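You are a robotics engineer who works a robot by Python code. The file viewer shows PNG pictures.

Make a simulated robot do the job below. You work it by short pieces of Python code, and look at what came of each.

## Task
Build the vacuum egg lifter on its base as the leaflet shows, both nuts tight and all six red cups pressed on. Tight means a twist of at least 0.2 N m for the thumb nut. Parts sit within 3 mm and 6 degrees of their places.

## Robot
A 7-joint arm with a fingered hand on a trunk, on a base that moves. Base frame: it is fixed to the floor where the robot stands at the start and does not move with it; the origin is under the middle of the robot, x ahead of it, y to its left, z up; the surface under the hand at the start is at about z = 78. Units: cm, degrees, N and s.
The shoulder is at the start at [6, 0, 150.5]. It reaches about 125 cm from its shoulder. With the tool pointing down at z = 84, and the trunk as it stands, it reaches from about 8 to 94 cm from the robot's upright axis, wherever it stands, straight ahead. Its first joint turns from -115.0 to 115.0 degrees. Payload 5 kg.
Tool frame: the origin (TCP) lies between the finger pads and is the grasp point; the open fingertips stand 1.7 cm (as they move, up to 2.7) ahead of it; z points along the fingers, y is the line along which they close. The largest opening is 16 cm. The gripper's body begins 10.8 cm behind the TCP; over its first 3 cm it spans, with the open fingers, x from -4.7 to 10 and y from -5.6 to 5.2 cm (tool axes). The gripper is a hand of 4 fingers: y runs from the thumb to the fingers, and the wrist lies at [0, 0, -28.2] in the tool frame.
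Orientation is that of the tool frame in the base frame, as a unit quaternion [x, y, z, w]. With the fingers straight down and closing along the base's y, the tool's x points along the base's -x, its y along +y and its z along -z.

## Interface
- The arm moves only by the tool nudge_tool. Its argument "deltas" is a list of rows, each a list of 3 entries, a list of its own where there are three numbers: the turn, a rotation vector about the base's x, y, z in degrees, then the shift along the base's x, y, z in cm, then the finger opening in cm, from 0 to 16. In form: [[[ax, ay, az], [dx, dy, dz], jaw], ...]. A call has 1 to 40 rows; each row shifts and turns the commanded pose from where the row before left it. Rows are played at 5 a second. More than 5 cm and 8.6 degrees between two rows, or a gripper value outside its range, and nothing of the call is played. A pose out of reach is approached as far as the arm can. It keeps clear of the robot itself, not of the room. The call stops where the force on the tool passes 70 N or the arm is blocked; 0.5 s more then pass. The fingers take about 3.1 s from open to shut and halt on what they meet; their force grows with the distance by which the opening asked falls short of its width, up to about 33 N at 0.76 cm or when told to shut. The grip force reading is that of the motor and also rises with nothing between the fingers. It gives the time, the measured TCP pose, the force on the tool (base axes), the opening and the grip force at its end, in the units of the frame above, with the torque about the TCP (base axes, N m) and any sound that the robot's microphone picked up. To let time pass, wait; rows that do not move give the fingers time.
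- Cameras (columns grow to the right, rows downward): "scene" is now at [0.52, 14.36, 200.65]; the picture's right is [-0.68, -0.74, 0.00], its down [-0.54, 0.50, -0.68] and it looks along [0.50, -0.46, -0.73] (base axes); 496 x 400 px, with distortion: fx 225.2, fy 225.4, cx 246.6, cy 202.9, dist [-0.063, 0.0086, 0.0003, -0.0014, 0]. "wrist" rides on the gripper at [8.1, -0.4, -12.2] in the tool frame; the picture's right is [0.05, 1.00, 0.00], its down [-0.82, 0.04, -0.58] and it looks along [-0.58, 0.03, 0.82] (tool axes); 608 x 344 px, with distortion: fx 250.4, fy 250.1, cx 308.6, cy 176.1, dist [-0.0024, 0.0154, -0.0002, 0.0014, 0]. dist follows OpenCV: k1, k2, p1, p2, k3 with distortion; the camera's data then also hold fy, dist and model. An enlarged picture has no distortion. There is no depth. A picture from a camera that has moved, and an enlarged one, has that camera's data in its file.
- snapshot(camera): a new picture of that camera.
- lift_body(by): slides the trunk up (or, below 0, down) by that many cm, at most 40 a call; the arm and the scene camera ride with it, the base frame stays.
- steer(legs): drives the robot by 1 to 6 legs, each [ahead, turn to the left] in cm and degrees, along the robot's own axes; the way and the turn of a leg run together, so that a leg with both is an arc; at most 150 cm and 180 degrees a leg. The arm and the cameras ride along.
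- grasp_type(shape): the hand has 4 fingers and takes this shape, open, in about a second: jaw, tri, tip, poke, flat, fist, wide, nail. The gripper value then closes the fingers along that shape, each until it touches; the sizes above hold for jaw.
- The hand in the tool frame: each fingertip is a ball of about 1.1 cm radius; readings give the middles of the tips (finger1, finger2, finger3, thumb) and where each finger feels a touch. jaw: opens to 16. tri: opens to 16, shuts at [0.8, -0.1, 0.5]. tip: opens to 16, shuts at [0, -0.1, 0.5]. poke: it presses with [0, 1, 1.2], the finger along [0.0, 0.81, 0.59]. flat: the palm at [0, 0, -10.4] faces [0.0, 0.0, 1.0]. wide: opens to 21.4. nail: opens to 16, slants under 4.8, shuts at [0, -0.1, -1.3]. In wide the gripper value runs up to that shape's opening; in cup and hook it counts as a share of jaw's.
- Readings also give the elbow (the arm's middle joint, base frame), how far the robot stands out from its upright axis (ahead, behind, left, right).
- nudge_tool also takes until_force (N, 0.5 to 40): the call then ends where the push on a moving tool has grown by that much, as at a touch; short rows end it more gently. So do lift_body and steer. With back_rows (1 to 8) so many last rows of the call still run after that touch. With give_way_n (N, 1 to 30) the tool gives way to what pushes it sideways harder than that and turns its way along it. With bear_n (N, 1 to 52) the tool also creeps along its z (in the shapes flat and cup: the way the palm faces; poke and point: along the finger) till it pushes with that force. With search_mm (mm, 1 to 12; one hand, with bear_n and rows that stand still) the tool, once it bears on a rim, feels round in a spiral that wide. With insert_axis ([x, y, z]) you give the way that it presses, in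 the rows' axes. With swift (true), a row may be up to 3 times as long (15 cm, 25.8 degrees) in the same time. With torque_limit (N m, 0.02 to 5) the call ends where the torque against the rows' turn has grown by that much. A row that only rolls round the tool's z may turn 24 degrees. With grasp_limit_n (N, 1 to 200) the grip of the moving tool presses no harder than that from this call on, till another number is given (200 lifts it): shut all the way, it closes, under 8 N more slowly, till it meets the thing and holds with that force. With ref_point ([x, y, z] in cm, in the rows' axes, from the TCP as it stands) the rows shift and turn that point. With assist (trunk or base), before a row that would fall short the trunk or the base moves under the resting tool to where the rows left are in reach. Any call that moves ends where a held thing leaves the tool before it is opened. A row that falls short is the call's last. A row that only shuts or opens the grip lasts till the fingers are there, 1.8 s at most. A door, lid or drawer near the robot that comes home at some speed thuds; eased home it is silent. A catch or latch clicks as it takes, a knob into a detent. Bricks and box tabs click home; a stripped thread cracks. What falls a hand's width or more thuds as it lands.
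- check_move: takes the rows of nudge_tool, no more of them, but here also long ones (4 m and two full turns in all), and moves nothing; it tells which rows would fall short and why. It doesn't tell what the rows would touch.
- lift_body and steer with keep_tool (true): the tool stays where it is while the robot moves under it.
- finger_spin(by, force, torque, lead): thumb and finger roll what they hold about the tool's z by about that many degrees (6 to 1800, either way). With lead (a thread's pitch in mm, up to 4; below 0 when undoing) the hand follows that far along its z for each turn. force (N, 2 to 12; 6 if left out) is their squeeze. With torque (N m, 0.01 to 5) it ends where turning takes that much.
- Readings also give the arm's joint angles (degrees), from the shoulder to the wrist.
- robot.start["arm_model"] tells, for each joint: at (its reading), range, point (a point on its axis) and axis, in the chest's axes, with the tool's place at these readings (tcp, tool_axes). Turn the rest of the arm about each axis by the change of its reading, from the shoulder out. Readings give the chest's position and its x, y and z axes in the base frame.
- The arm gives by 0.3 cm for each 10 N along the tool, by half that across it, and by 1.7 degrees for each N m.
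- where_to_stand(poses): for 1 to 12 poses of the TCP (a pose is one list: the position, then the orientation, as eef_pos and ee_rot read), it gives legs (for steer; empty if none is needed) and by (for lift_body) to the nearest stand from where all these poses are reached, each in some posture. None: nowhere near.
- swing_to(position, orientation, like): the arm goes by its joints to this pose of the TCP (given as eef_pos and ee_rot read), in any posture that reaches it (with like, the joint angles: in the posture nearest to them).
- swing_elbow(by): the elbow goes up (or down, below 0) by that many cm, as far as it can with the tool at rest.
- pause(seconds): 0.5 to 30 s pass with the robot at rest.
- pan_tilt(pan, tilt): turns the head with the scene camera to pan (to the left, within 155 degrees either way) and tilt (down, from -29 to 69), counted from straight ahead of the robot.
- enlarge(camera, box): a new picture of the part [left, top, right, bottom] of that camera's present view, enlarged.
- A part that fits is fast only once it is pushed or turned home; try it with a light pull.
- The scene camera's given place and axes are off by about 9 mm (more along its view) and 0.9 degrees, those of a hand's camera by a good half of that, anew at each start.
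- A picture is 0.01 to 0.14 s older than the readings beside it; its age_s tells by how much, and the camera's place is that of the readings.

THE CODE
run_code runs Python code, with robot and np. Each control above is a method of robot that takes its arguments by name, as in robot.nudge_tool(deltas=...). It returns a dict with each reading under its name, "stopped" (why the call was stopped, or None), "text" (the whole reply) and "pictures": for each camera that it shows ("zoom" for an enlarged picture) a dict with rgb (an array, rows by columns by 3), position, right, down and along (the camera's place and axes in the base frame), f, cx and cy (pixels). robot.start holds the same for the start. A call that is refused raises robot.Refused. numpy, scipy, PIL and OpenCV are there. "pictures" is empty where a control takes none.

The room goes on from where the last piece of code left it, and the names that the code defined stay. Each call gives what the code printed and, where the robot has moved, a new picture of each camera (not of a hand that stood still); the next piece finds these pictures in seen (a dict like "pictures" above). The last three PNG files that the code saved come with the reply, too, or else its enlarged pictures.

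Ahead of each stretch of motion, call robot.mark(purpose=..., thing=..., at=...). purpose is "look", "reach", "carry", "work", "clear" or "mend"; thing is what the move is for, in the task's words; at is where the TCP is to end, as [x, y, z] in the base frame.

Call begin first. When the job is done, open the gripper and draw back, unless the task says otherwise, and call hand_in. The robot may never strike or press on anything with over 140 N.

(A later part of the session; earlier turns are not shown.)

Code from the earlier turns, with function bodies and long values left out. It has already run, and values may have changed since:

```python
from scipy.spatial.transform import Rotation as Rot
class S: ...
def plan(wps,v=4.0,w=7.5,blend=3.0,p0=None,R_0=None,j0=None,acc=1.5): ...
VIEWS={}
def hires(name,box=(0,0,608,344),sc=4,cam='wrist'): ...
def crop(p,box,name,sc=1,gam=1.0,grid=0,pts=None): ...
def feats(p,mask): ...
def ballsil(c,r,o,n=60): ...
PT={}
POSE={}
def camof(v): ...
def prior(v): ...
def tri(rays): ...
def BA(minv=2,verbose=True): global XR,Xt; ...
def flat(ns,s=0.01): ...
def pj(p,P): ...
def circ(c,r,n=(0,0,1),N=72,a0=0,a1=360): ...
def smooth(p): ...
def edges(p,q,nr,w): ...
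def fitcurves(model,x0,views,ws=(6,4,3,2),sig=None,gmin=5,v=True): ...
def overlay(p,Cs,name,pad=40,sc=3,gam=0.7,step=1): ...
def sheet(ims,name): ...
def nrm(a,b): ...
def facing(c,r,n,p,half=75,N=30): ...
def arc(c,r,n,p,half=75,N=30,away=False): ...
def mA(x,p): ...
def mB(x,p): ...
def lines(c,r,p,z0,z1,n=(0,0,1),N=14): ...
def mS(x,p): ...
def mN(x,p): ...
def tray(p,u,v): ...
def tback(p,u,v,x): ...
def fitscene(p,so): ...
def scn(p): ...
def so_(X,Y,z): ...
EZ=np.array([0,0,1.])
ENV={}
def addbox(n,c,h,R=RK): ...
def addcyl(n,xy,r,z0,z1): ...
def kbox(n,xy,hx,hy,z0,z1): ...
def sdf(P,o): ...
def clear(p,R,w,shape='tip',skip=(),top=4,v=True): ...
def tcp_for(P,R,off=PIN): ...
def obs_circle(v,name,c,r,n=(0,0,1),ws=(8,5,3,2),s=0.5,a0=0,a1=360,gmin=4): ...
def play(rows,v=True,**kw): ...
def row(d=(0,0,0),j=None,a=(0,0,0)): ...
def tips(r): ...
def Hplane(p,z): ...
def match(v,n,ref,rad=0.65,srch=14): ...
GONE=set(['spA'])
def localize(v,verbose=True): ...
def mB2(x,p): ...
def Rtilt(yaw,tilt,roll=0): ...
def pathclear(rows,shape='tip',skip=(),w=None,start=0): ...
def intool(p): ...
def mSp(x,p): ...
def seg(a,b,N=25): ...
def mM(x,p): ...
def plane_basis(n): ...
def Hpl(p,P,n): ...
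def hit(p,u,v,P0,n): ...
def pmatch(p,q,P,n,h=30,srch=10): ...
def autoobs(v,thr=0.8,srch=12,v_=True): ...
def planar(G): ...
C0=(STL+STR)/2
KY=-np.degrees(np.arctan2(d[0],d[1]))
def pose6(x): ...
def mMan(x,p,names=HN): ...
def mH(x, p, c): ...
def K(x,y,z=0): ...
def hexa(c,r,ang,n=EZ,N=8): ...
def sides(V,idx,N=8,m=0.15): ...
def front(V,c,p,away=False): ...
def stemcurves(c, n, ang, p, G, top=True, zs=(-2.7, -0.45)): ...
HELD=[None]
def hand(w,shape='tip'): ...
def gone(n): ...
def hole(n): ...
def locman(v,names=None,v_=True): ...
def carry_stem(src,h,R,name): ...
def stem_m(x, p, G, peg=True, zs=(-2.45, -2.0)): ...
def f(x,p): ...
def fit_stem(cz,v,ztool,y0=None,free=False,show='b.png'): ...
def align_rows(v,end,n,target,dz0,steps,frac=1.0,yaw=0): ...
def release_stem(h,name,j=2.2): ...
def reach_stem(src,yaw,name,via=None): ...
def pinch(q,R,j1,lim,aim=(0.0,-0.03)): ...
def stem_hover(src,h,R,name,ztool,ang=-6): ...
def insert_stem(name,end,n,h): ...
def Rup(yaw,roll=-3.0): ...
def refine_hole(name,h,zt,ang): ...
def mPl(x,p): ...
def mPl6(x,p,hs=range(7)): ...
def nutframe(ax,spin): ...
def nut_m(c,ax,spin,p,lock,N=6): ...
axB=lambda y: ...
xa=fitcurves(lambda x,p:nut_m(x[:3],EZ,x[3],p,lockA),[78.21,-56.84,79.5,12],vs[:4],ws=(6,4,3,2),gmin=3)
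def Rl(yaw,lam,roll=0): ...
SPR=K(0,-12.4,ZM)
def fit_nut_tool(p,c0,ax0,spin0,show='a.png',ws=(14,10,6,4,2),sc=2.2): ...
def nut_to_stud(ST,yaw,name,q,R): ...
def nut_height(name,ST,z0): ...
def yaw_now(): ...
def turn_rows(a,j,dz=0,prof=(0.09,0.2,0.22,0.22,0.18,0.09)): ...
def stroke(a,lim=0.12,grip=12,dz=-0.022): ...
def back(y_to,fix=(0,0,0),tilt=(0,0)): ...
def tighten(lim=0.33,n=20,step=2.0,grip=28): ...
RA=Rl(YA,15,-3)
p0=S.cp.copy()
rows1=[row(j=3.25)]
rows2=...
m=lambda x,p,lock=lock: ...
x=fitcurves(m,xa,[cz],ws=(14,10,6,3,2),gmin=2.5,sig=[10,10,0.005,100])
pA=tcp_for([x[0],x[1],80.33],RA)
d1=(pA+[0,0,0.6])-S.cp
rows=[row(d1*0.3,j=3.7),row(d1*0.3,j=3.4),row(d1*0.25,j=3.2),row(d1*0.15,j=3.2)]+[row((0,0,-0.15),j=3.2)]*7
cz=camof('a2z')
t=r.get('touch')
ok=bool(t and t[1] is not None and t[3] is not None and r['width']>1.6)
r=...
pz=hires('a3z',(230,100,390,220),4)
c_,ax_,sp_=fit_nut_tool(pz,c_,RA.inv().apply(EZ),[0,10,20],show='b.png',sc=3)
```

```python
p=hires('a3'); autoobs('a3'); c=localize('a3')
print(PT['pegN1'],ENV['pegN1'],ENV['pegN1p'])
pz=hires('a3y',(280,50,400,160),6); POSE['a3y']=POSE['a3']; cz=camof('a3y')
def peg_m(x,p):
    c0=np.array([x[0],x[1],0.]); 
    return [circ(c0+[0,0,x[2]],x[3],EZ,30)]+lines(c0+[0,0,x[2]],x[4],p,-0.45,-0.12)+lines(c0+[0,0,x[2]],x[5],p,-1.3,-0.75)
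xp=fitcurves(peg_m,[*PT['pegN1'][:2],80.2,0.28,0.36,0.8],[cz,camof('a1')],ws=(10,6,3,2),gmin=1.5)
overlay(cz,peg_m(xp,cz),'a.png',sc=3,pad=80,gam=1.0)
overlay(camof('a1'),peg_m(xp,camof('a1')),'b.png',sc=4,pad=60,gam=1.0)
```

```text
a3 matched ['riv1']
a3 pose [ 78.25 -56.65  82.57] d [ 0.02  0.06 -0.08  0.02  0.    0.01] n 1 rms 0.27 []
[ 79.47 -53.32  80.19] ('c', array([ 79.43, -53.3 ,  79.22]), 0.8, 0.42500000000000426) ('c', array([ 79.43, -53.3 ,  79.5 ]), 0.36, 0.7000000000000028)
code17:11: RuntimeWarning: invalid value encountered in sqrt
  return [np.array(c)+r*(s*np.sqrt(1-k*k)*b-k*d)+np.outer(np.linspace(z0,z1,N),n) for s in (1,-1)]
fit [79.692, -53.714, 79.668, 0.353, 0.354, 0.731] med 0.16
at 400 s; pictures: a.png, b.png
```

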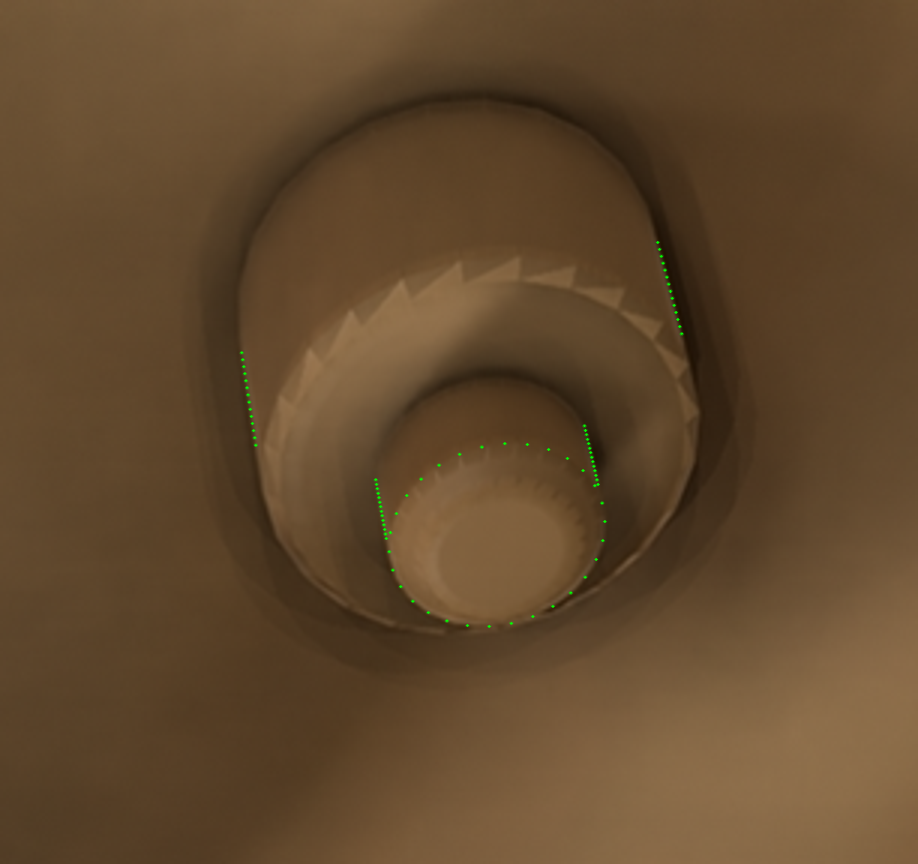

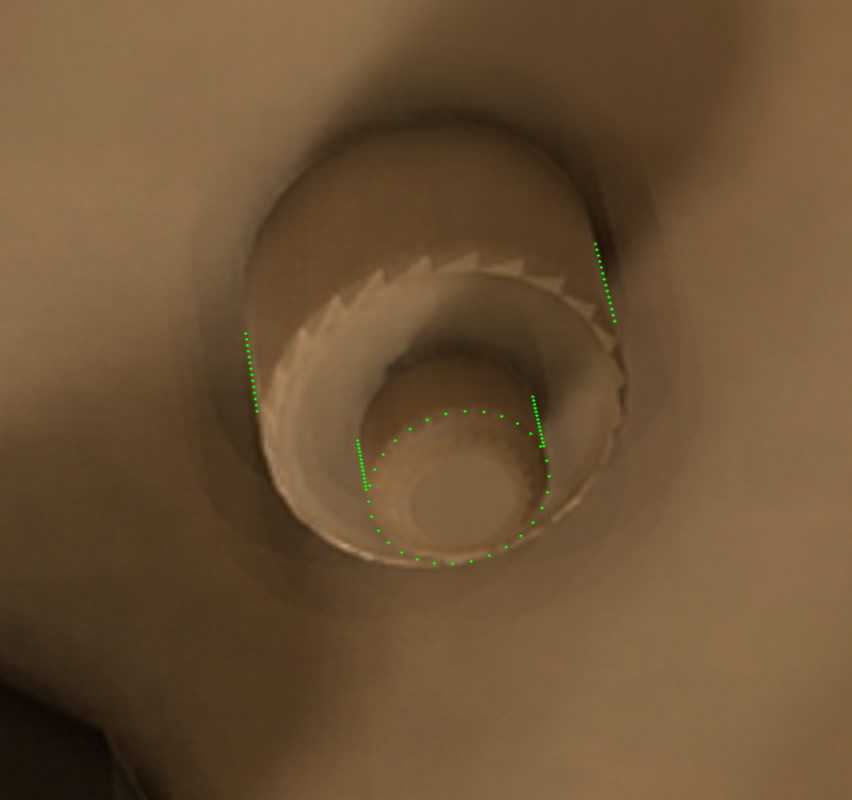

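```python
def peg_m(x,p):
    c0=np.array([x[0],x[1],0.]); 
    return [arc(c0+[0,0,78.8],x[2],EZ,p,75,30), circ(c0+[0,0,x[3]],x[4],EZ,30), circ(c0+[0,0,x[5]],x[2]-0.03,EZ,40)]+lines(c0,x[2],p,78.9,79.45)+lines(c0,0.345,p,79.7,79.95)
xp=fitcurves(peg_m,[79.47,-53.32,0.71,80.2,0.21,79.6],[cz],ws=(10,6,3,2),gmin=1.2)
overlay(cz,peg_m(xp,cz),'a.png',sc=3,pad=80,gam=1.0)
xp2=fitcurves(peg_m,xp,[camof('a1')],ws=(6,3,2),gmin=1.2)
pz=VIEWS['a3z']; lock={}
# nut in the tool, with its axis and outline
print(c_,ax_)
```

```text
fit [79.481, -53.375, 0.7, 80.169, 0.308, 79.753] med 0.42
fit [79.497, -53.395, 0.703, 80.173, 0.344, 79.738] med 0.42
[ 0.04 -0.12  1.79] [-0.28  0.16 -0.95]
at 400 s; pictures: a.png
```

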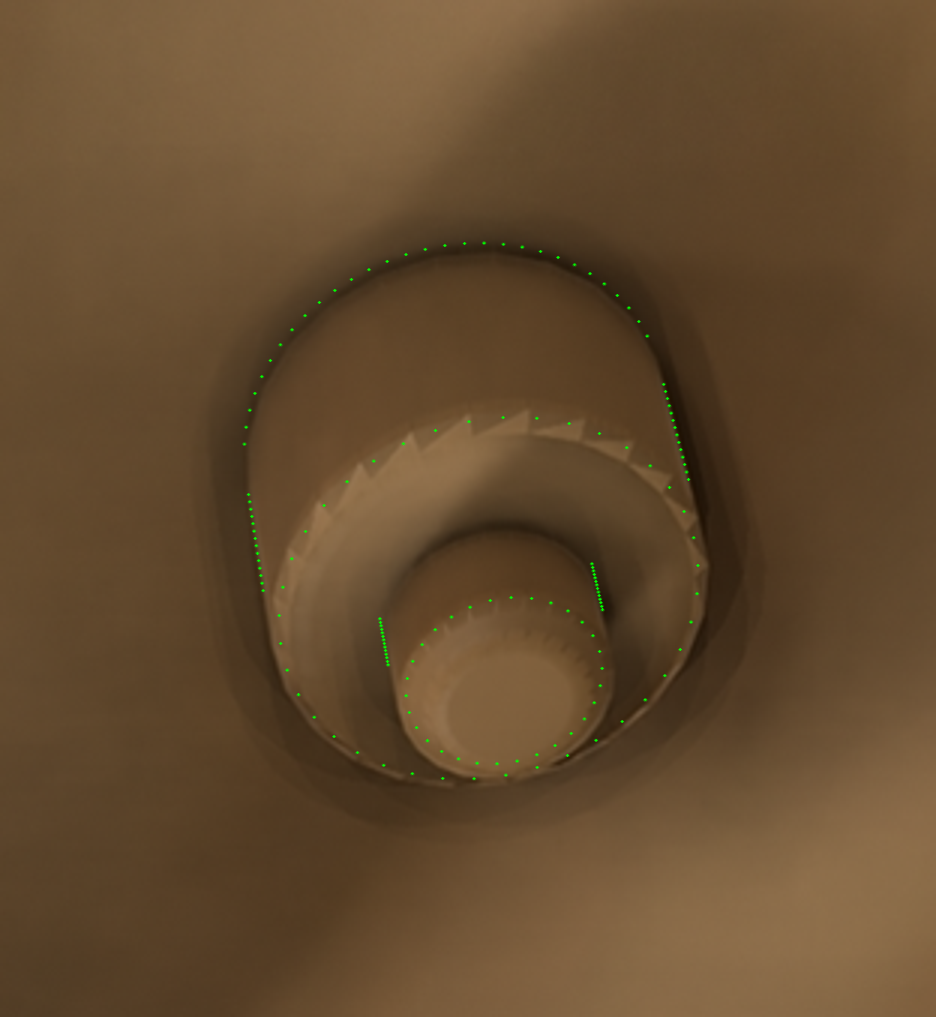

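```python
PEG=np.array([79.485,-53.38,79.8])
def upright(R,ax,to=EZ):
    a=R.apply(ax/np.linalg.norm(ax)); v=np.cross(a,to); return Rot.from_rotvec(v/np.linalg.norm(v)*np.arctan2(np.linalg.norm(v),a@to))*R
axn=np.array([-0.27,0.16,-0.95]); axn/=np.linalg.norm(axn); bN=c_-0.7*axn
RB=upright(Rl(-90,15,-3),axn); pB=np.r_[PEG[:2],80.6]-RB.apply(bN)
S.cp=POSE['a3'][0].copy()
print(pB,S.cp); clear(pB-[0,0,0.8],RB,2.3,'hold',skip=('nutA','nutAb'),top=5)
robot.mark(purpose='mend',thing='second thumb nut',at=(pB-[0,0,0.8]).tolist())
r=play(plan([(S.cp+[0.2,0.6,0.6],None,0),(pB,RB,0)],v=1.2,acc=0.4,blend=0.6)); tips(r)
p=hires('a4'); autoobs('a4'); c=localize('a4')
pz=hires('a4z',(230,80,390,200),4); POSE['a4z']=POSE['a4']
c_,ax_,sp_=fit_nut_tool(pz,c_,axn,[0,10,20],show='b.png',sc=3)
cz=camof('a4z')
foot=lambda x,p:[arc(np.array([x[0],x[1],78.8]),0.7,EZ,p,75,30)]+lines(np.array([x[0],x[1],0.]),0.7,p,78.9,79.45)
xf=fitcurves(foot,PEG[:2],[cz],ws=(8,4,2),gmin=1.2); overlay(cz,foot(xf,cz),'a.png',sc=3,pad=120,gam=0.8)
print('nut bottom',POSE['a4'][0]+POSE['a4'][1].apply(c_-0.7*ax_),'axis',POSE['a4'][1].apply(ax_))
```

```text
[ 79.32 -52.93  83.03] [ 78.25 -56.65  82.57]
[(1.19, 'th', 'pegN1p'), (1.21, 'th', 'pegN1'), (1.47, 'th', 'rboard'), (1.55, 'f2', 'pegN1p'), (1.71, 'f2', 'pegN1')]
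t 402.0 stop None p [ 79.29 -52.94  83.19] cmd [ 79.32 -52.93  83.03] rot err [-0.31  0.25 -0.46] F [-0.3, 0.1, -0.4] T [0.01, 0.0, -0.04] w 1.75 g 3.4
    ['touch: [-, [-0.16, 1.09, 0.76], -, [-0.14, -1.2, 1.02]]', "joints allow a turn about the tool's z of: [240.0, -240.0]"]
tips [0.03, 1.84, 0.58] [-0.01, -2.19, 0.42] touch [None, [-0.16, 1.09, 0.76], None, [-0.14, -1.2, 1.02]]
a4 matched ['riv1']
a4 pose [ 79.32 -53.    83.15] d [-0.04 -0.01  0.02 -0.01  0.   -0.01] n 1 rms 0.14 []
score 13.1 head centre in tool [ 0.05 -0.08  1.86] axis [-0.3   0.18 -0.94] spin 1.6
fit [79.477, -53.422] med 0.46
nut bottom [ 79.51 -53.45  80.65] axis [ 0.03 -0.03  1.  ]
at 402 s; pictures: scene, wrist, b.png, a.png
```

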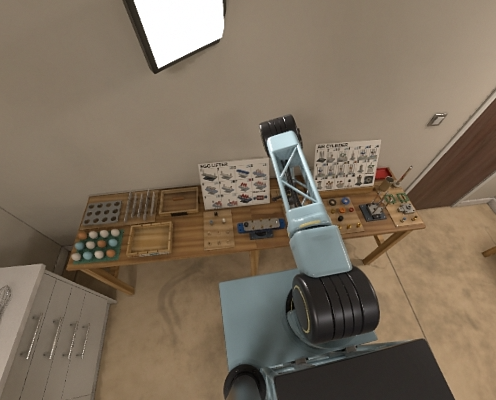

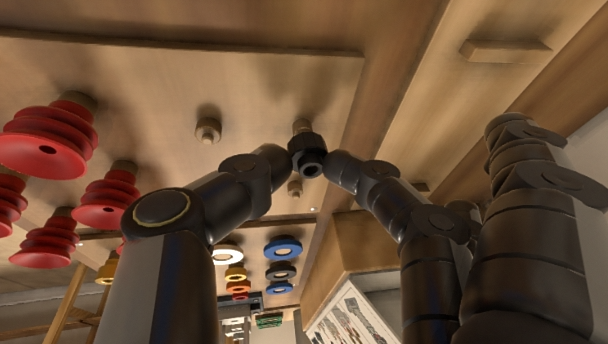

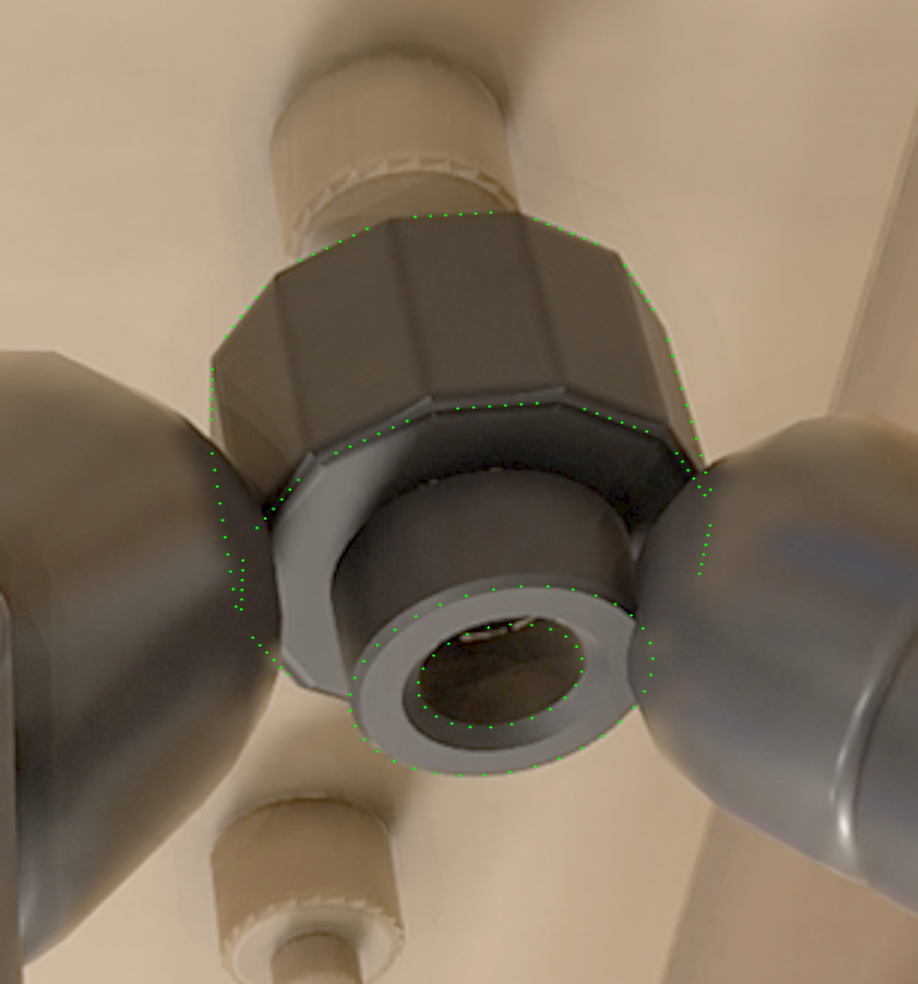

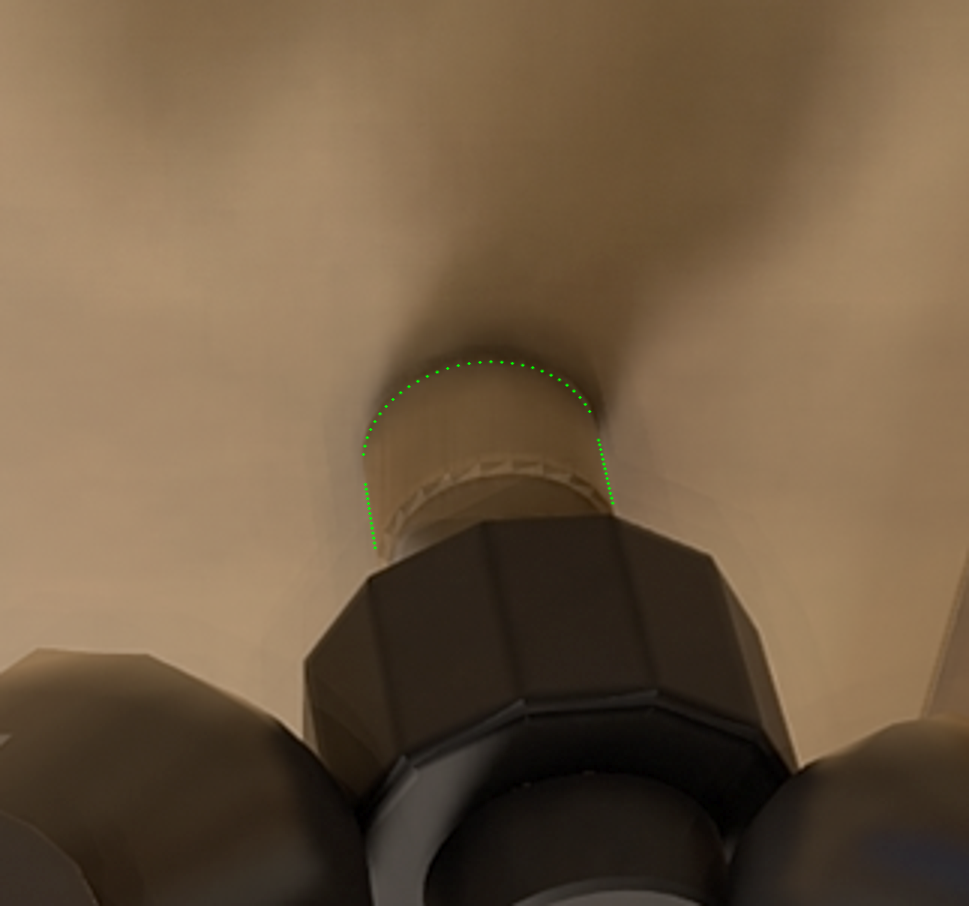

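```python
S.cp=POSE['a4'][0].copy()
r=play([row((-0.03,0.03,-0.2),j=0)]+[row((0,0,-0.17),j=0)]*5,until_force=1.5); tips(r)
pz=hires('a5z',(230,80,390,200),4); POSE['a5z']=prior('a5z')
c_,ax_,sp_=fit_nut_tool(pz,c_,ax_,[0,10,20],show='b.png',sc=3)
print('nut bottom',POSE['a5z'][0]+POSE['a5z'][1].apply(c_-0.7*ax_),'axis',POSE['a5z'][1].apply(ax_))
```

```text
t 404.0 stop stopped in row 6: the force on the tool changed by as much as was asked; the commanded pose now lies on the row's line, as far along as the tool got p [ 79.22 -52.9   82.35] cmd [ 79.22 -52.9   82.35] rot err [-0.25  0.35 -0.31] F [-0.2, -0.7, 0.4] T [-0.02, -0.01, -0.02] w 1.97 g 2.9
    ['touch: [-, [-0.07, 1.17, 0.94], -, [-0.09, -1.23, 0.88]]', "joints allow a turn about the tool's z of: [240.0, -240.0]", "stopped in row 6: the force on the tool changed by as much as was asked; the commanded pose now lies on the row's line, as far along as the tool got"]
tips [-0.04, 1.8, 0.49] [0.06, -2.22, 0.37] touch [None, [-0.07, 1.17, 0.94], None, [-0.09, -1.23, 0.88]]
score 13.0 head centre in tool [ 0.04 -0.11  1.83] axis [-0.31  0.16 -0.94] spin 1.9
nut bottom [ 79.45 -53.39  79.83] axis [ 0.   -0.03  1.  ]
at 404 s; pictures: scene, wrist, b.png
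```

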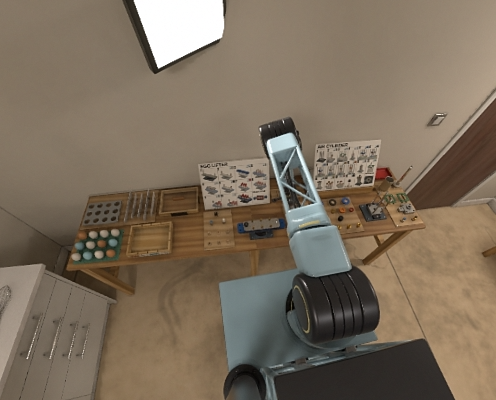

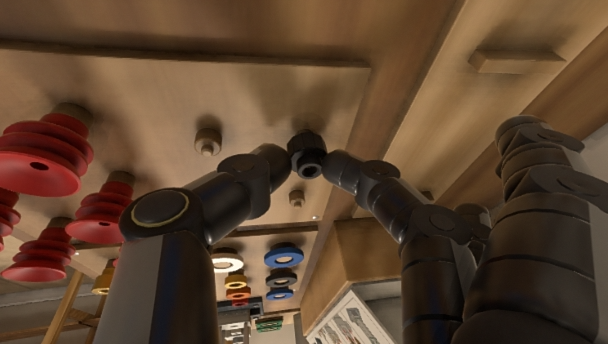

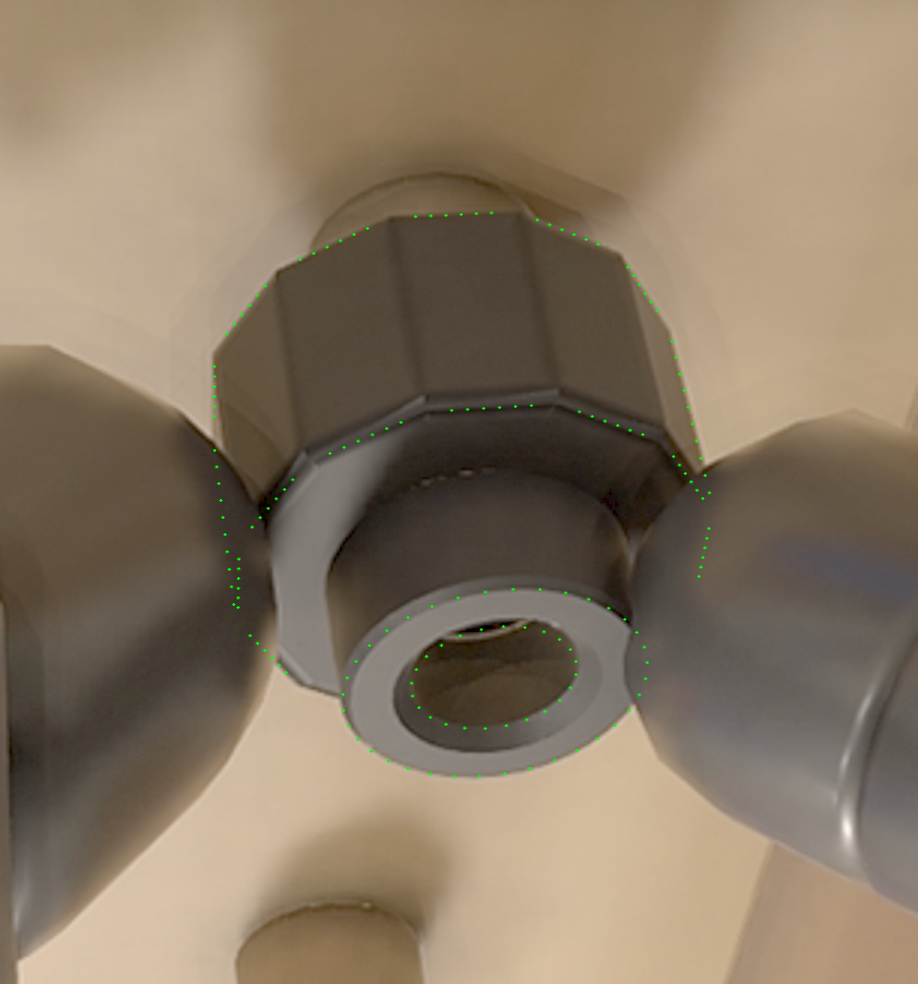

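```python
hc=np.array([79.46,-53.39,80.52])
for yw in (-90,-94):
    RC=Rl(yw,15,-3); pC=hc-RC.apply([0.03,-0.12,0.6])
    print(yw,pC); clear(pC,RC,3.3,'tip',skip=('nutA','nutAb','pegN1','pegN1p'),top=5); clear(pC,RC,2.5,'hold',skip=('nutA','nutAb','pegN1','pegN1p'),top=5)
S.cp=POSE['a5z'][0].copy()
rows=[row(j=3.3)]+plan([(pC,RC,3.3)],v=0.7,acc=0.4,j0=3.3)
r=play(rows,until_force=3); tips(r)
pz=hires('a6z',(230,100,390,220),4); POSE['a6z']=prior('a6z')
c_,ax_,sp_=fit_nut_tool(pz,[0,-0.1,0.6],RC.inv().apply(EZ),[0,10,20],show='b.png',sc=3)
```

```text
-90 [ 79.55 -53.26  81.11]
[(0.58, 'th', 'rboard'), (0.82, 'f2', 'rboard'), (1.38, 'th', 'table'), (1.42, 'f1', 'rail1'), (1.57, 'th', 'pegS1')]
[(0.48, 'f1h', 'pboard'), (0.6, 'th', 'rboard'), (0.65, 'f1h', 'rail1'), (0.8, 'f2', 'rboard'), (1.28, 'f1h', 'table')]
-94 [ 79.56 -53.27  81.11]
[(0.58, 'th', 'rboard'), (0.82, 'f2', 'rboard'), (1.38, 'th', 'table'), (1.58, 'th', 'pegS1'), (1.62, 'f2', 'table')]
[(0.48, 'f1h', 'pboard'), (0.6, 'th', 'rboard'), (0.8, 'f2', 'rboard'), (1.28, 'f1h', 'rail1'), (1.28, 'f1h', 'table')]
t 406.2 stop None p [ 79.49 -53.31  81.06] cmd [ 79.56 -53.27  81.11] rot err [-0.26  0.23 -0.36] F [0.2, 0.7, 0.1] T [0.02, 0.0, 0.03] w 3.28 g 0.1
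    ["joints allow a turn about the tool's z of: [220.0, -220.0]"]
tips [0.03, 2.68, 0.58] [0.03, -2.88, 0.42] touch None
score 14.9 head centre in tool [ 0.02 -0.07  0.58] axis [-0.29  0.06 -0.95] spin 2.3
at 406 s; pictures: scene, wrist, b.png
```

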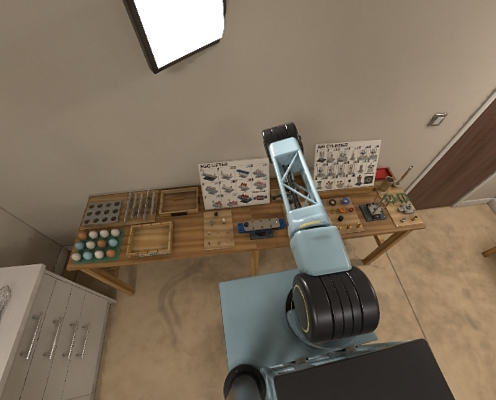

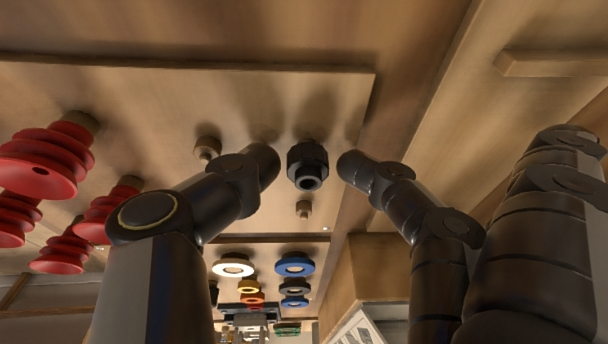

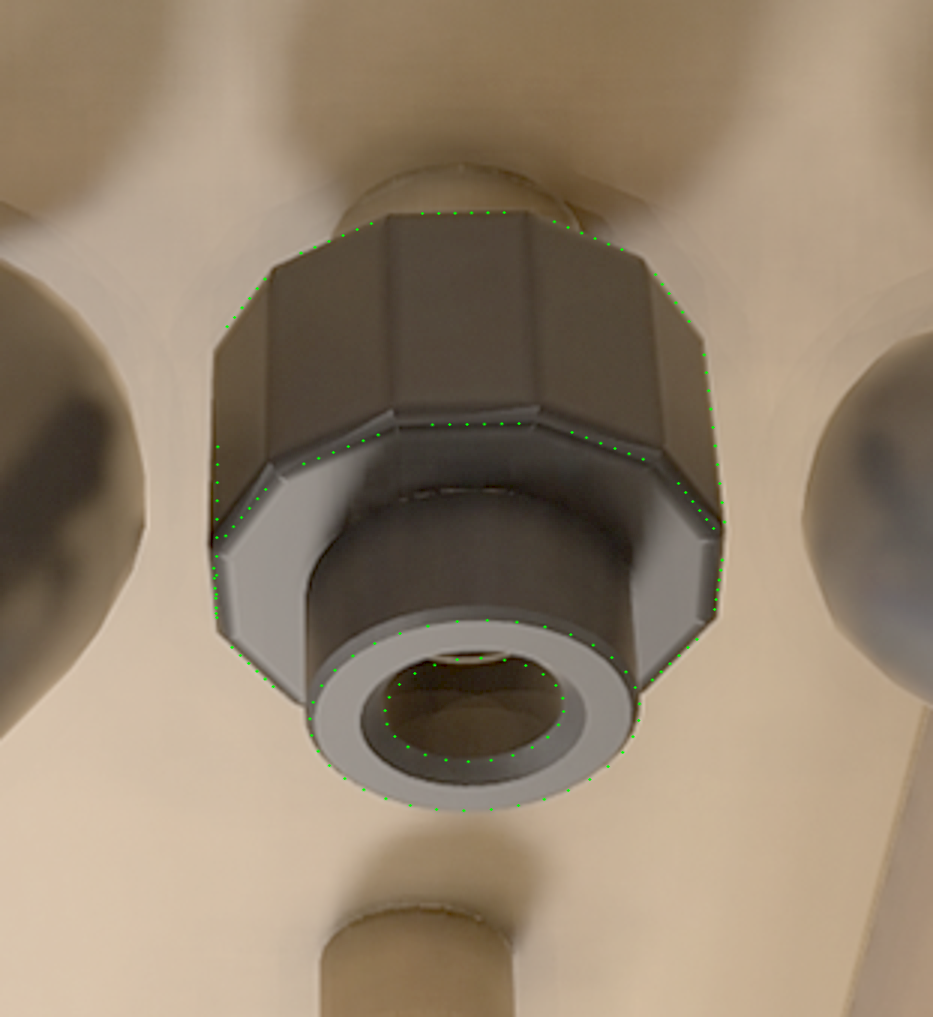

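```python
for k in ('nutA','nutAb'): ENV.pop(k,None)
cN=np.array([0.02,-0.05,0.58]); axn=np.array([-0.27,0.05,-0.96]); axn/=np.linalg.norm(axn)
HELD[0]=np.array([(*cN,1.25),(*(cN+axn*1.0),0.5)])
YK=-90+KY
RD=Rl(YK,-73,-3); LAY=K(0.95,-12.3,85.5+1.25); pD=LAY-RD.apply(cN)
print(RD.apply(axn),pD); clear(pD,RD,2.5,'hold',top=6); clear(pD,RD,3.6,'tip',top=6)
S.cp=POSE['a6z'][0].copy()
rows=plan([(S.cp+[0,0,2.6],None,0),(np.r_[pD[:2]+[3.0,-2.0],91.0],Rl(YK,-55,-3),0),(pD+[0,0,1.2],RD,0)],v=3,w=7,acc=0.6,blend=1.5,j0=0)
pathclear(rows,'hold',w=2.5,start=3,skip=('pegN1','pegN1p'))
cm=robot.check_move(deltas=rows); print(cm['text'][:600]); print(len(rows))
```

```text
[-0.06 -1.    0.02] [ 66.76 -43.98  86.9 ]
[(0.0, 'held', 'mani'), (0.05, 'th', 'mani'), (0.26, 'f2', 'mani'), (0.75, 'held', 'gplate'), (0.86, 'th', 'gplate'), (1.08, 'f2', 'gplate')]
[(0.0, 'held', 'mani'), (0.04, 'th', 'mani'), (0.52, 'f2', 'mani'), (0.75, 'held', 'gplate'), (0.83, 'th', 'gplate'), (1.27, 'f2', 'gplate')]
path clearance [(1.01, 18, ('held', 'gplate')), (1.11, 18, ('th', 'gplate')), (1.2, 18, ('held', 'mani')), (1.25, 18, ('th', 'mani')), (1.33, 18, ('f2', 'gplate'))]
every row is in reach
fingertips at the last pose, as now bent (base frame): [[78.7, -45.5, 91.4], [69.4, -43.7, 87.9], [78.8, -47.5, 85.7], [63.8, -43.3, 87.9]]
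19
at 406 s; pictures: scene, wrist
```

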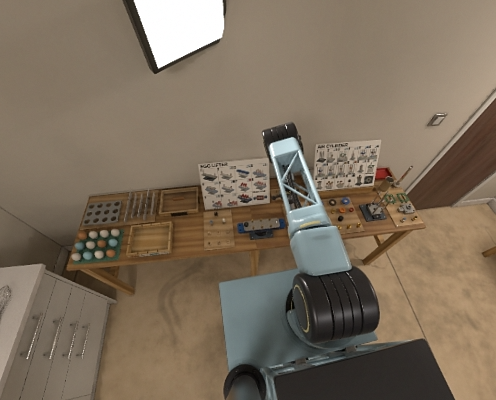

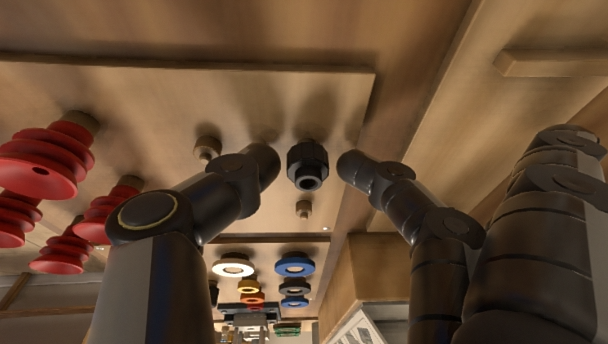

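```python
LAY=K(-0.95,-12.3,85.5+1.25); pD=LAY-RD.apply(cN)
clear(pD,RD,2.5,'hold',top=6)
robot.mark(purpose='reach',thing='second thumb nut',at=S.cp.tolist())
r=play([row(j=2.9),row(j=0)],grasp_limit_n=7); tips(r); t=r.get('touch')
if t and t[1] is not None and t[3] is not None and r['width']>1.8:
    robot.mark(purpose='carry',thing='second thumb nut',at=pD.tolist())
    rows=plan([(S.cp+[0,0,2.6],None,0),(np.r_[pD[:2]+[3.0,-2.0],91.0],Rl(YK,-55,-3),0),(pD+[0,0,1.0],RD,0)],v=3,w=7,acc=0.6,blend=1.5,j0=0)
    if pathclear(rows,'hold',w=2.5,start=3,skip=('pegN1','pegN1p'))>0.6:
        r=play(rows); tips(r); print(r['joint angles'])
        p=hires('a7'); autoobs('a7'); c=localize('a7')
        crop(p,(0,0,2432,1376),'a.png',0.6,grid=100,pts=pj(c,np.vstack([PT[n] for n in PT if n not in GONE])))
        pz=hires('a7z',(230,100,390,220),4); POSE['a7z']=POSE['a7']
        c_,ax_,sp_=fit_nut_tool(pz,cN,axn,[0,10,20],show='b.png',sc=3)
        print('head',POSE['a7'][0]+POSE['a7'][1].apply(c_),'axis',POSE['a7'][1].apply(ax_))
```

```text
[(0.0, 'held', 'mani'), (0.09, 'th', 'mani'), (0.21, 'f2', 'mani'), (0.75, 'held', 'gplate'), (0.89, 'th', 'gplate'), (1.05, 'f2', 'gplate')]
t 407.7 stop None p [ 79.5  -53.3   81.07] cmd [ 79.57 -53.31  81.07] rot err [-0.26  0.23 -0.36] F [-0.6, -0.1, -0.2] T [-0.01, 0.0, -0.01] w 2.26 g 6.6
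    ['mean force: [-0.3, -0.19, 0.02]', 'touch: [-, [0.2, 1.26, 0.53], -, [-0.01, -1.3, 0.4]]', "joints allow a turn about the tool's z of: [220.0, -220.0]"]
tips [0.05, 2.15, 0.54] [0.07, -2.27, 0.38] touch [None, [0.2, 1.26, 0.53], None, [-0.01, -1.3, 0.4]]
path clearance [(0.92, 18, ('held', 'gplate')), (1.0, 18, ('held', 'mani')), (1.06, 18, ('th', 'gplate')), (1.07, 18, ('th', 'mani')), (1.21, 18, ('f2', 'mani'))]
t 412.0 stop None p [ 64.8  -43.96  87.82] cmd [ 64.86 -43.87  87.9 ] rot err [0.05 0.27 0.04] F [-0.2, -0.5, -0.1] T [0.01, 0.0, 0.01] w 2.2 g 6.9
    ['touch: [-, [0.17, 1.33, 0.47], -, [-0.06, -1.33, 0.54]]', "joints allow a turn about the tool's z of: [250.0, -10.0]"]
tips [0.05, 2.15, 0.54] [0.07, -2.27, 0.38] touch [None, [0.17, 1.33, 0.47], None, [-0.06, -1.33, 0.54]]
[63.8, 106.2, 37.1, 68.4, 6.3, 66.1, -53.4]
a7 matched ['L1', 'L2', 'L7', 'L11', 'L12', 'L13', 'L15', 'L18', 'L20', 'L21', 'L24', 'L26', 'L28', 'L30', 'L31', 'L34', 'L35', 'L37', 'L42']
a7 pose [ 64.87 -43.82  87.89] d [-0.02  0.11  0.01 -0.02  0.    0.05] n 19 rms 0.18 []
score 13.6 head centre in tool [0.02 0.03 0.6 ] axis [-0.28  0.05 -0.96] spin 6.8
head [ 64.96 -43.25  87.73] axis [-0.05 -1.    0.01]
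at 412 s; pictures: scene, wrist, a.png, b.png
```

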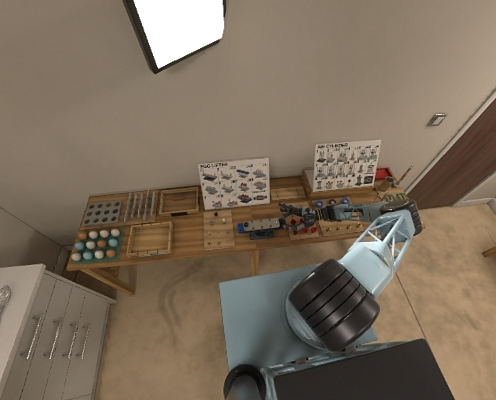

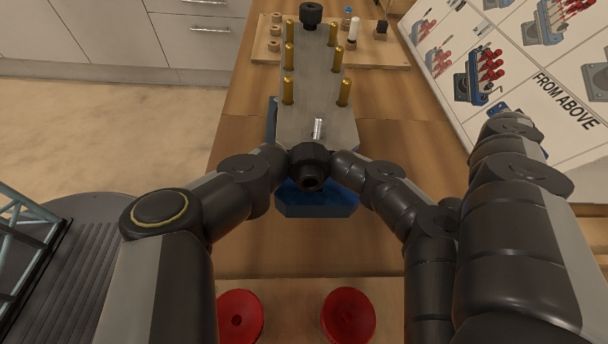

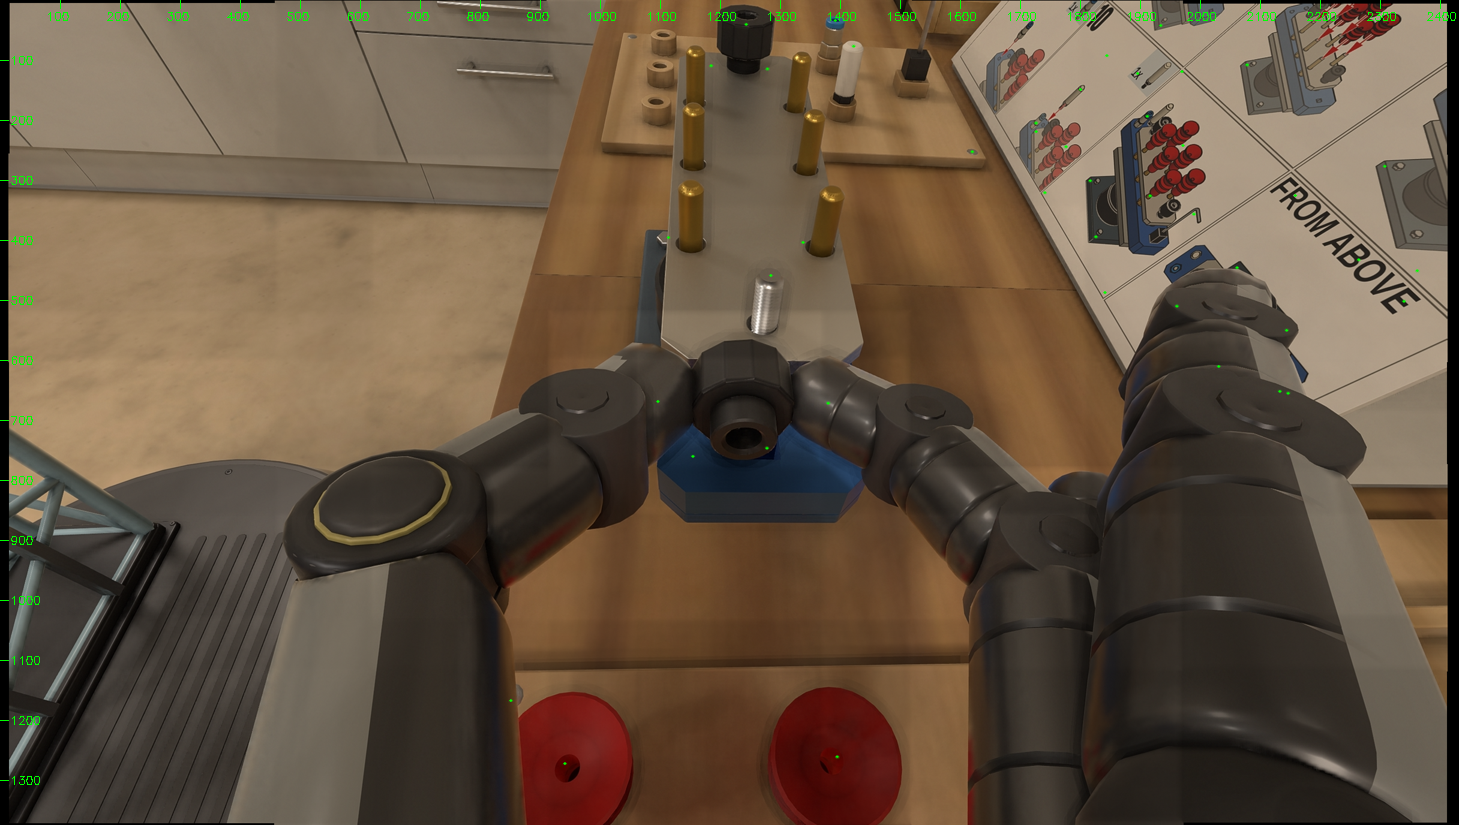

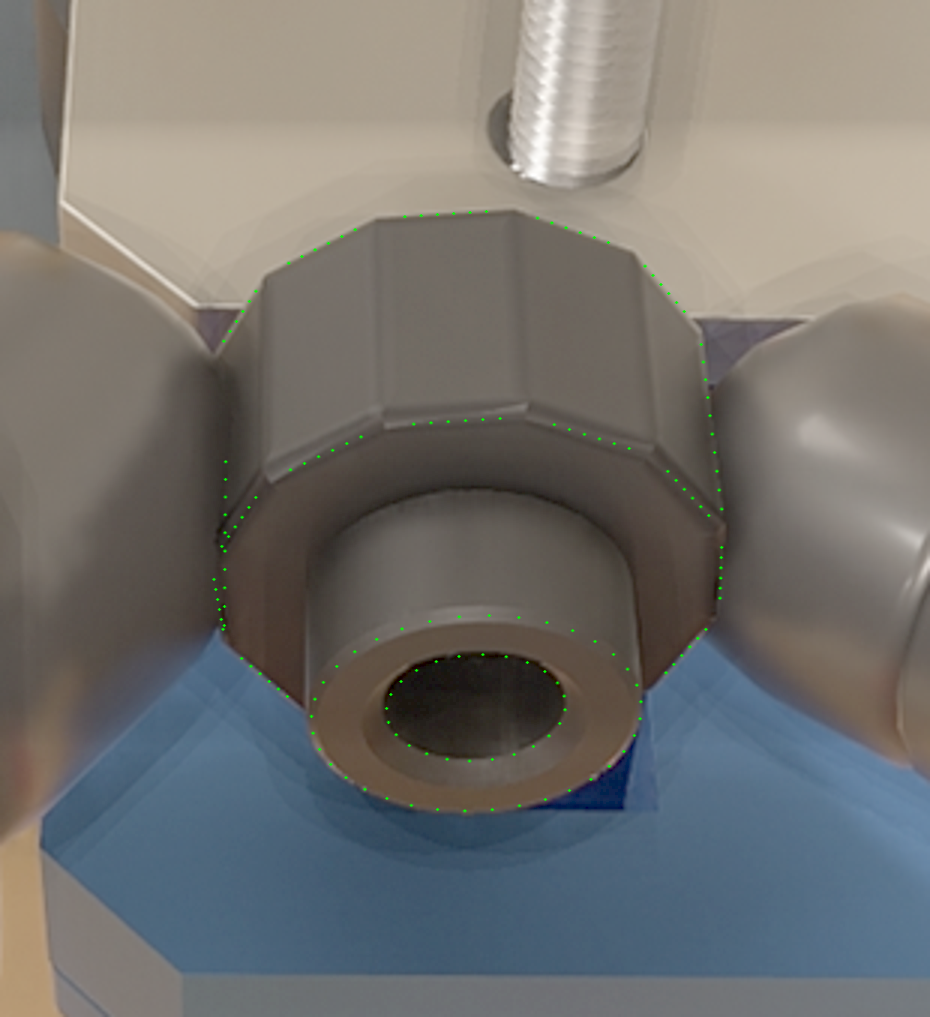

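```python
S.cp=POSE['a7'][0].copy()
rows=[row((-0.15,-0.03,-0.3),j=0),row((-0.13,-0.03,-0.35),j=0)]+[row((0,0,-0.13),j=0)]*5
r=play(rows,until_force=2.0); tips(r)
p=hires('a8'); autoobs('a8',v_=False); c=localize('a8')
pz=hires('a8z',(230,100,390,220),4); POSE['a8z']=POSE['a8']
c_,ax_,sp_=fit_nut_tool(pz,cN,axn,[0,10,20],show='b.png',sc=3)
hd=POSE['a8'][0]+POSE['a8'][1].apply(c_)
print('head',hd,'axis',POSE['a8'][1].apply(ax_))
```

```text
t 413.9 stop stopped in row 7: the force on the tool changed by as much as was asked; the commanded pose now lies on the row's line, as far along as the tool got p [ 64.54 -44.02  86.88] cmd [ 64.54 -44.02  86.88] rot err [-0.07  0.29  0.15] F [-0.1, -7.8, 4.9] T [0.14, -0.03, -0.17] w 1.6 g 7.2
    ["joints allow a turn about the tool's z of: [250.0, 0.0]", "stopped in row 7: the force on the tool changed by as much as was asked; the commanded pose now lies on the row's line, as far along as the tool got"]
tips [0.0, 1.29, 0.38] [-0.08, -1.68, 0.16] touch None
a8 pose [ 64.65 -43.99  86.88] d [ 0.02  0.01 -0.   -0.03  0.01 -0.03] n 20 rms 0.27 []
score 6.5 head centre in tool [ 0.66 -0.15 -0.4 ] axis [-0.28  0.07 -0.96] spin 5.2
head [ 64.47 -44.17  87.63] axis [-0.03 -1.    0.02]
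at 414 s; pictures: scene, wrist, b.png
```

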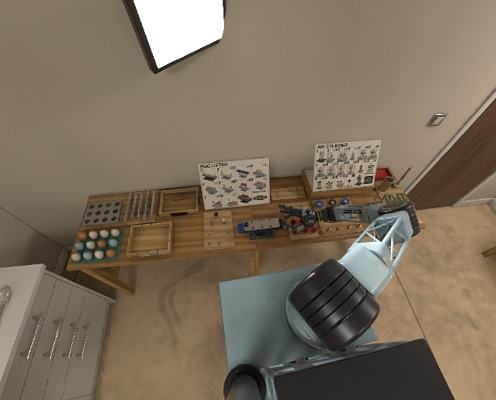

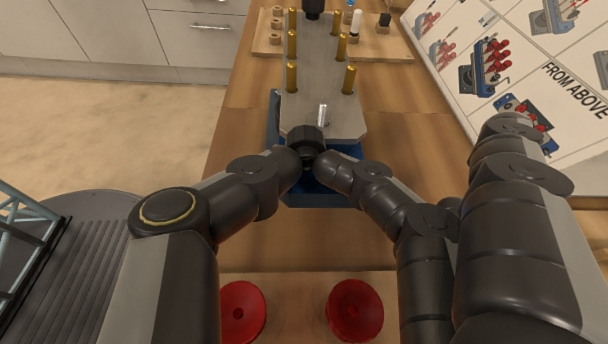

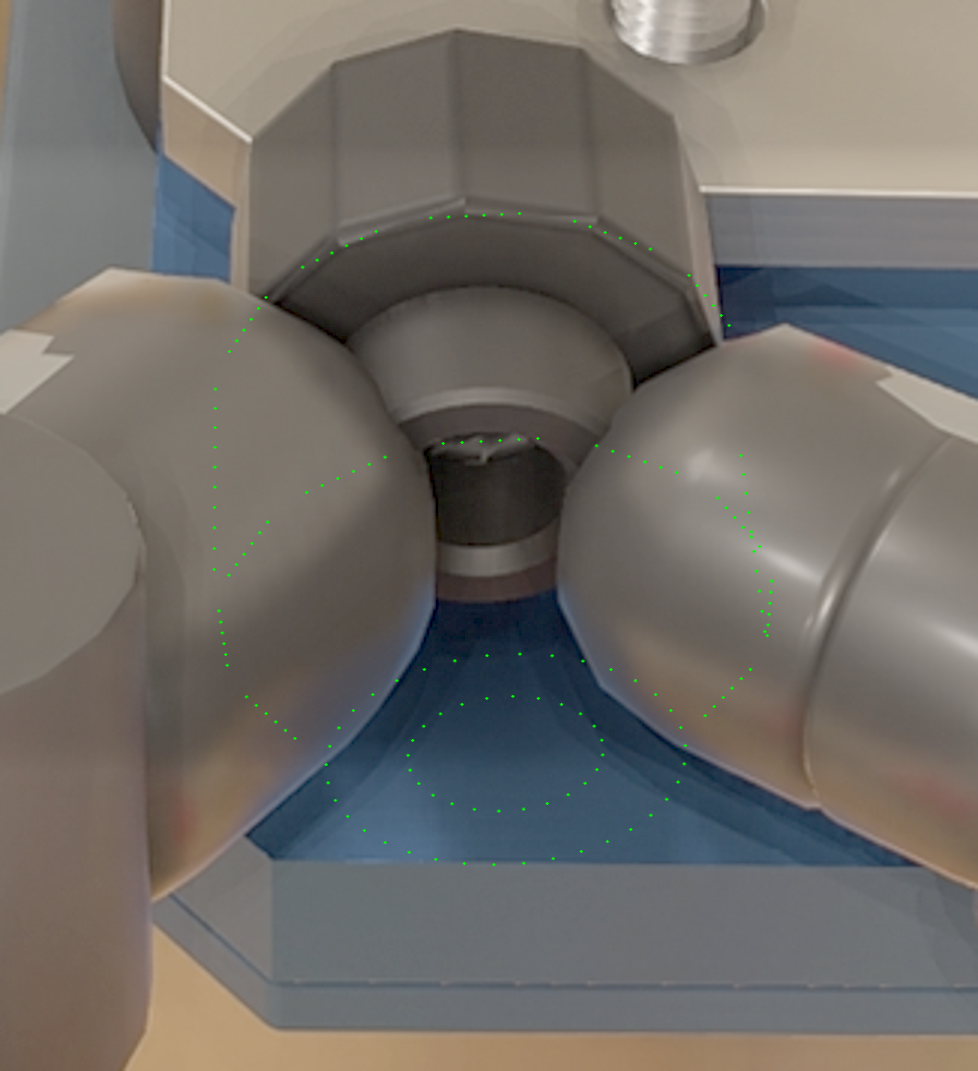

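```python
HELD[0]=None
S.cp=POSE['a8'][0].copy()
robot.mark(purpose='clear',thing='second thumb nut',at=(S.cp+[0,0,0.5]).tolist())
r=play([row(j=3.6),row((0,0,0.3),j=3.6)]); tips(r)
p=hires('a9'); autoobs('a9',v_=False); c=localize('a9')
pz=hires('a9z',(230,90,390,210),4); POSE['a9z']=POSE['a9']
c_,ax_,sp_=fit_nut_tool(pz,POSE['a9'][1].inv().apply(K(-1.1,-11.0,86.75)-POSE['a9'][0]),axn,[0,10,20],show='b.png',sc=3)
hd=POSE['a9'][0]+POSE['a9'][1].apply(c_)
Kinv=lambda P: np.r_[Rot.from_euler('z',-KY,degrees=True).apply(np.r_[P[:2]-np.array(C0)[:2],0])[:2],P[2]]
print('head',hd,'kit',Kinv(hd),'axis',POSE['a9'][1].apply(ax_))
```

```text
t 416.0 stop None p [ 64.63 -43.87  87.17] cmd [ 64.65 -43.99  87.18] rot err [0.05 0.27 0.04] F [0.0, -0.5, -0.5] T [0.0, 0.0, 0.02] w 3.54 g 0.0
    ["joints allow a turn about the tool's z of: [250.0, 0.0]"]
tips [0.05, 2.72, 0.6] [-0.01, -2.94, 0.41] touch None
a9 pose [ 64.59 -43.84  87.21] d [-0.07  0.07 -0.01 -0.07  0.02  0.07] n 21 rms 0.27 []
score 14.7 head centre in tool [ 0.02 -0.19  2.06] axis [-0.31  0.04 -0.95] spin 23.7
head [ 64.6  -41.86  86.63] kit [ -1.3  -10.87  86.63] axis [-0.06 -1.   -0.02]
at 416 s; pictures: scene, wrist, b.png
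```

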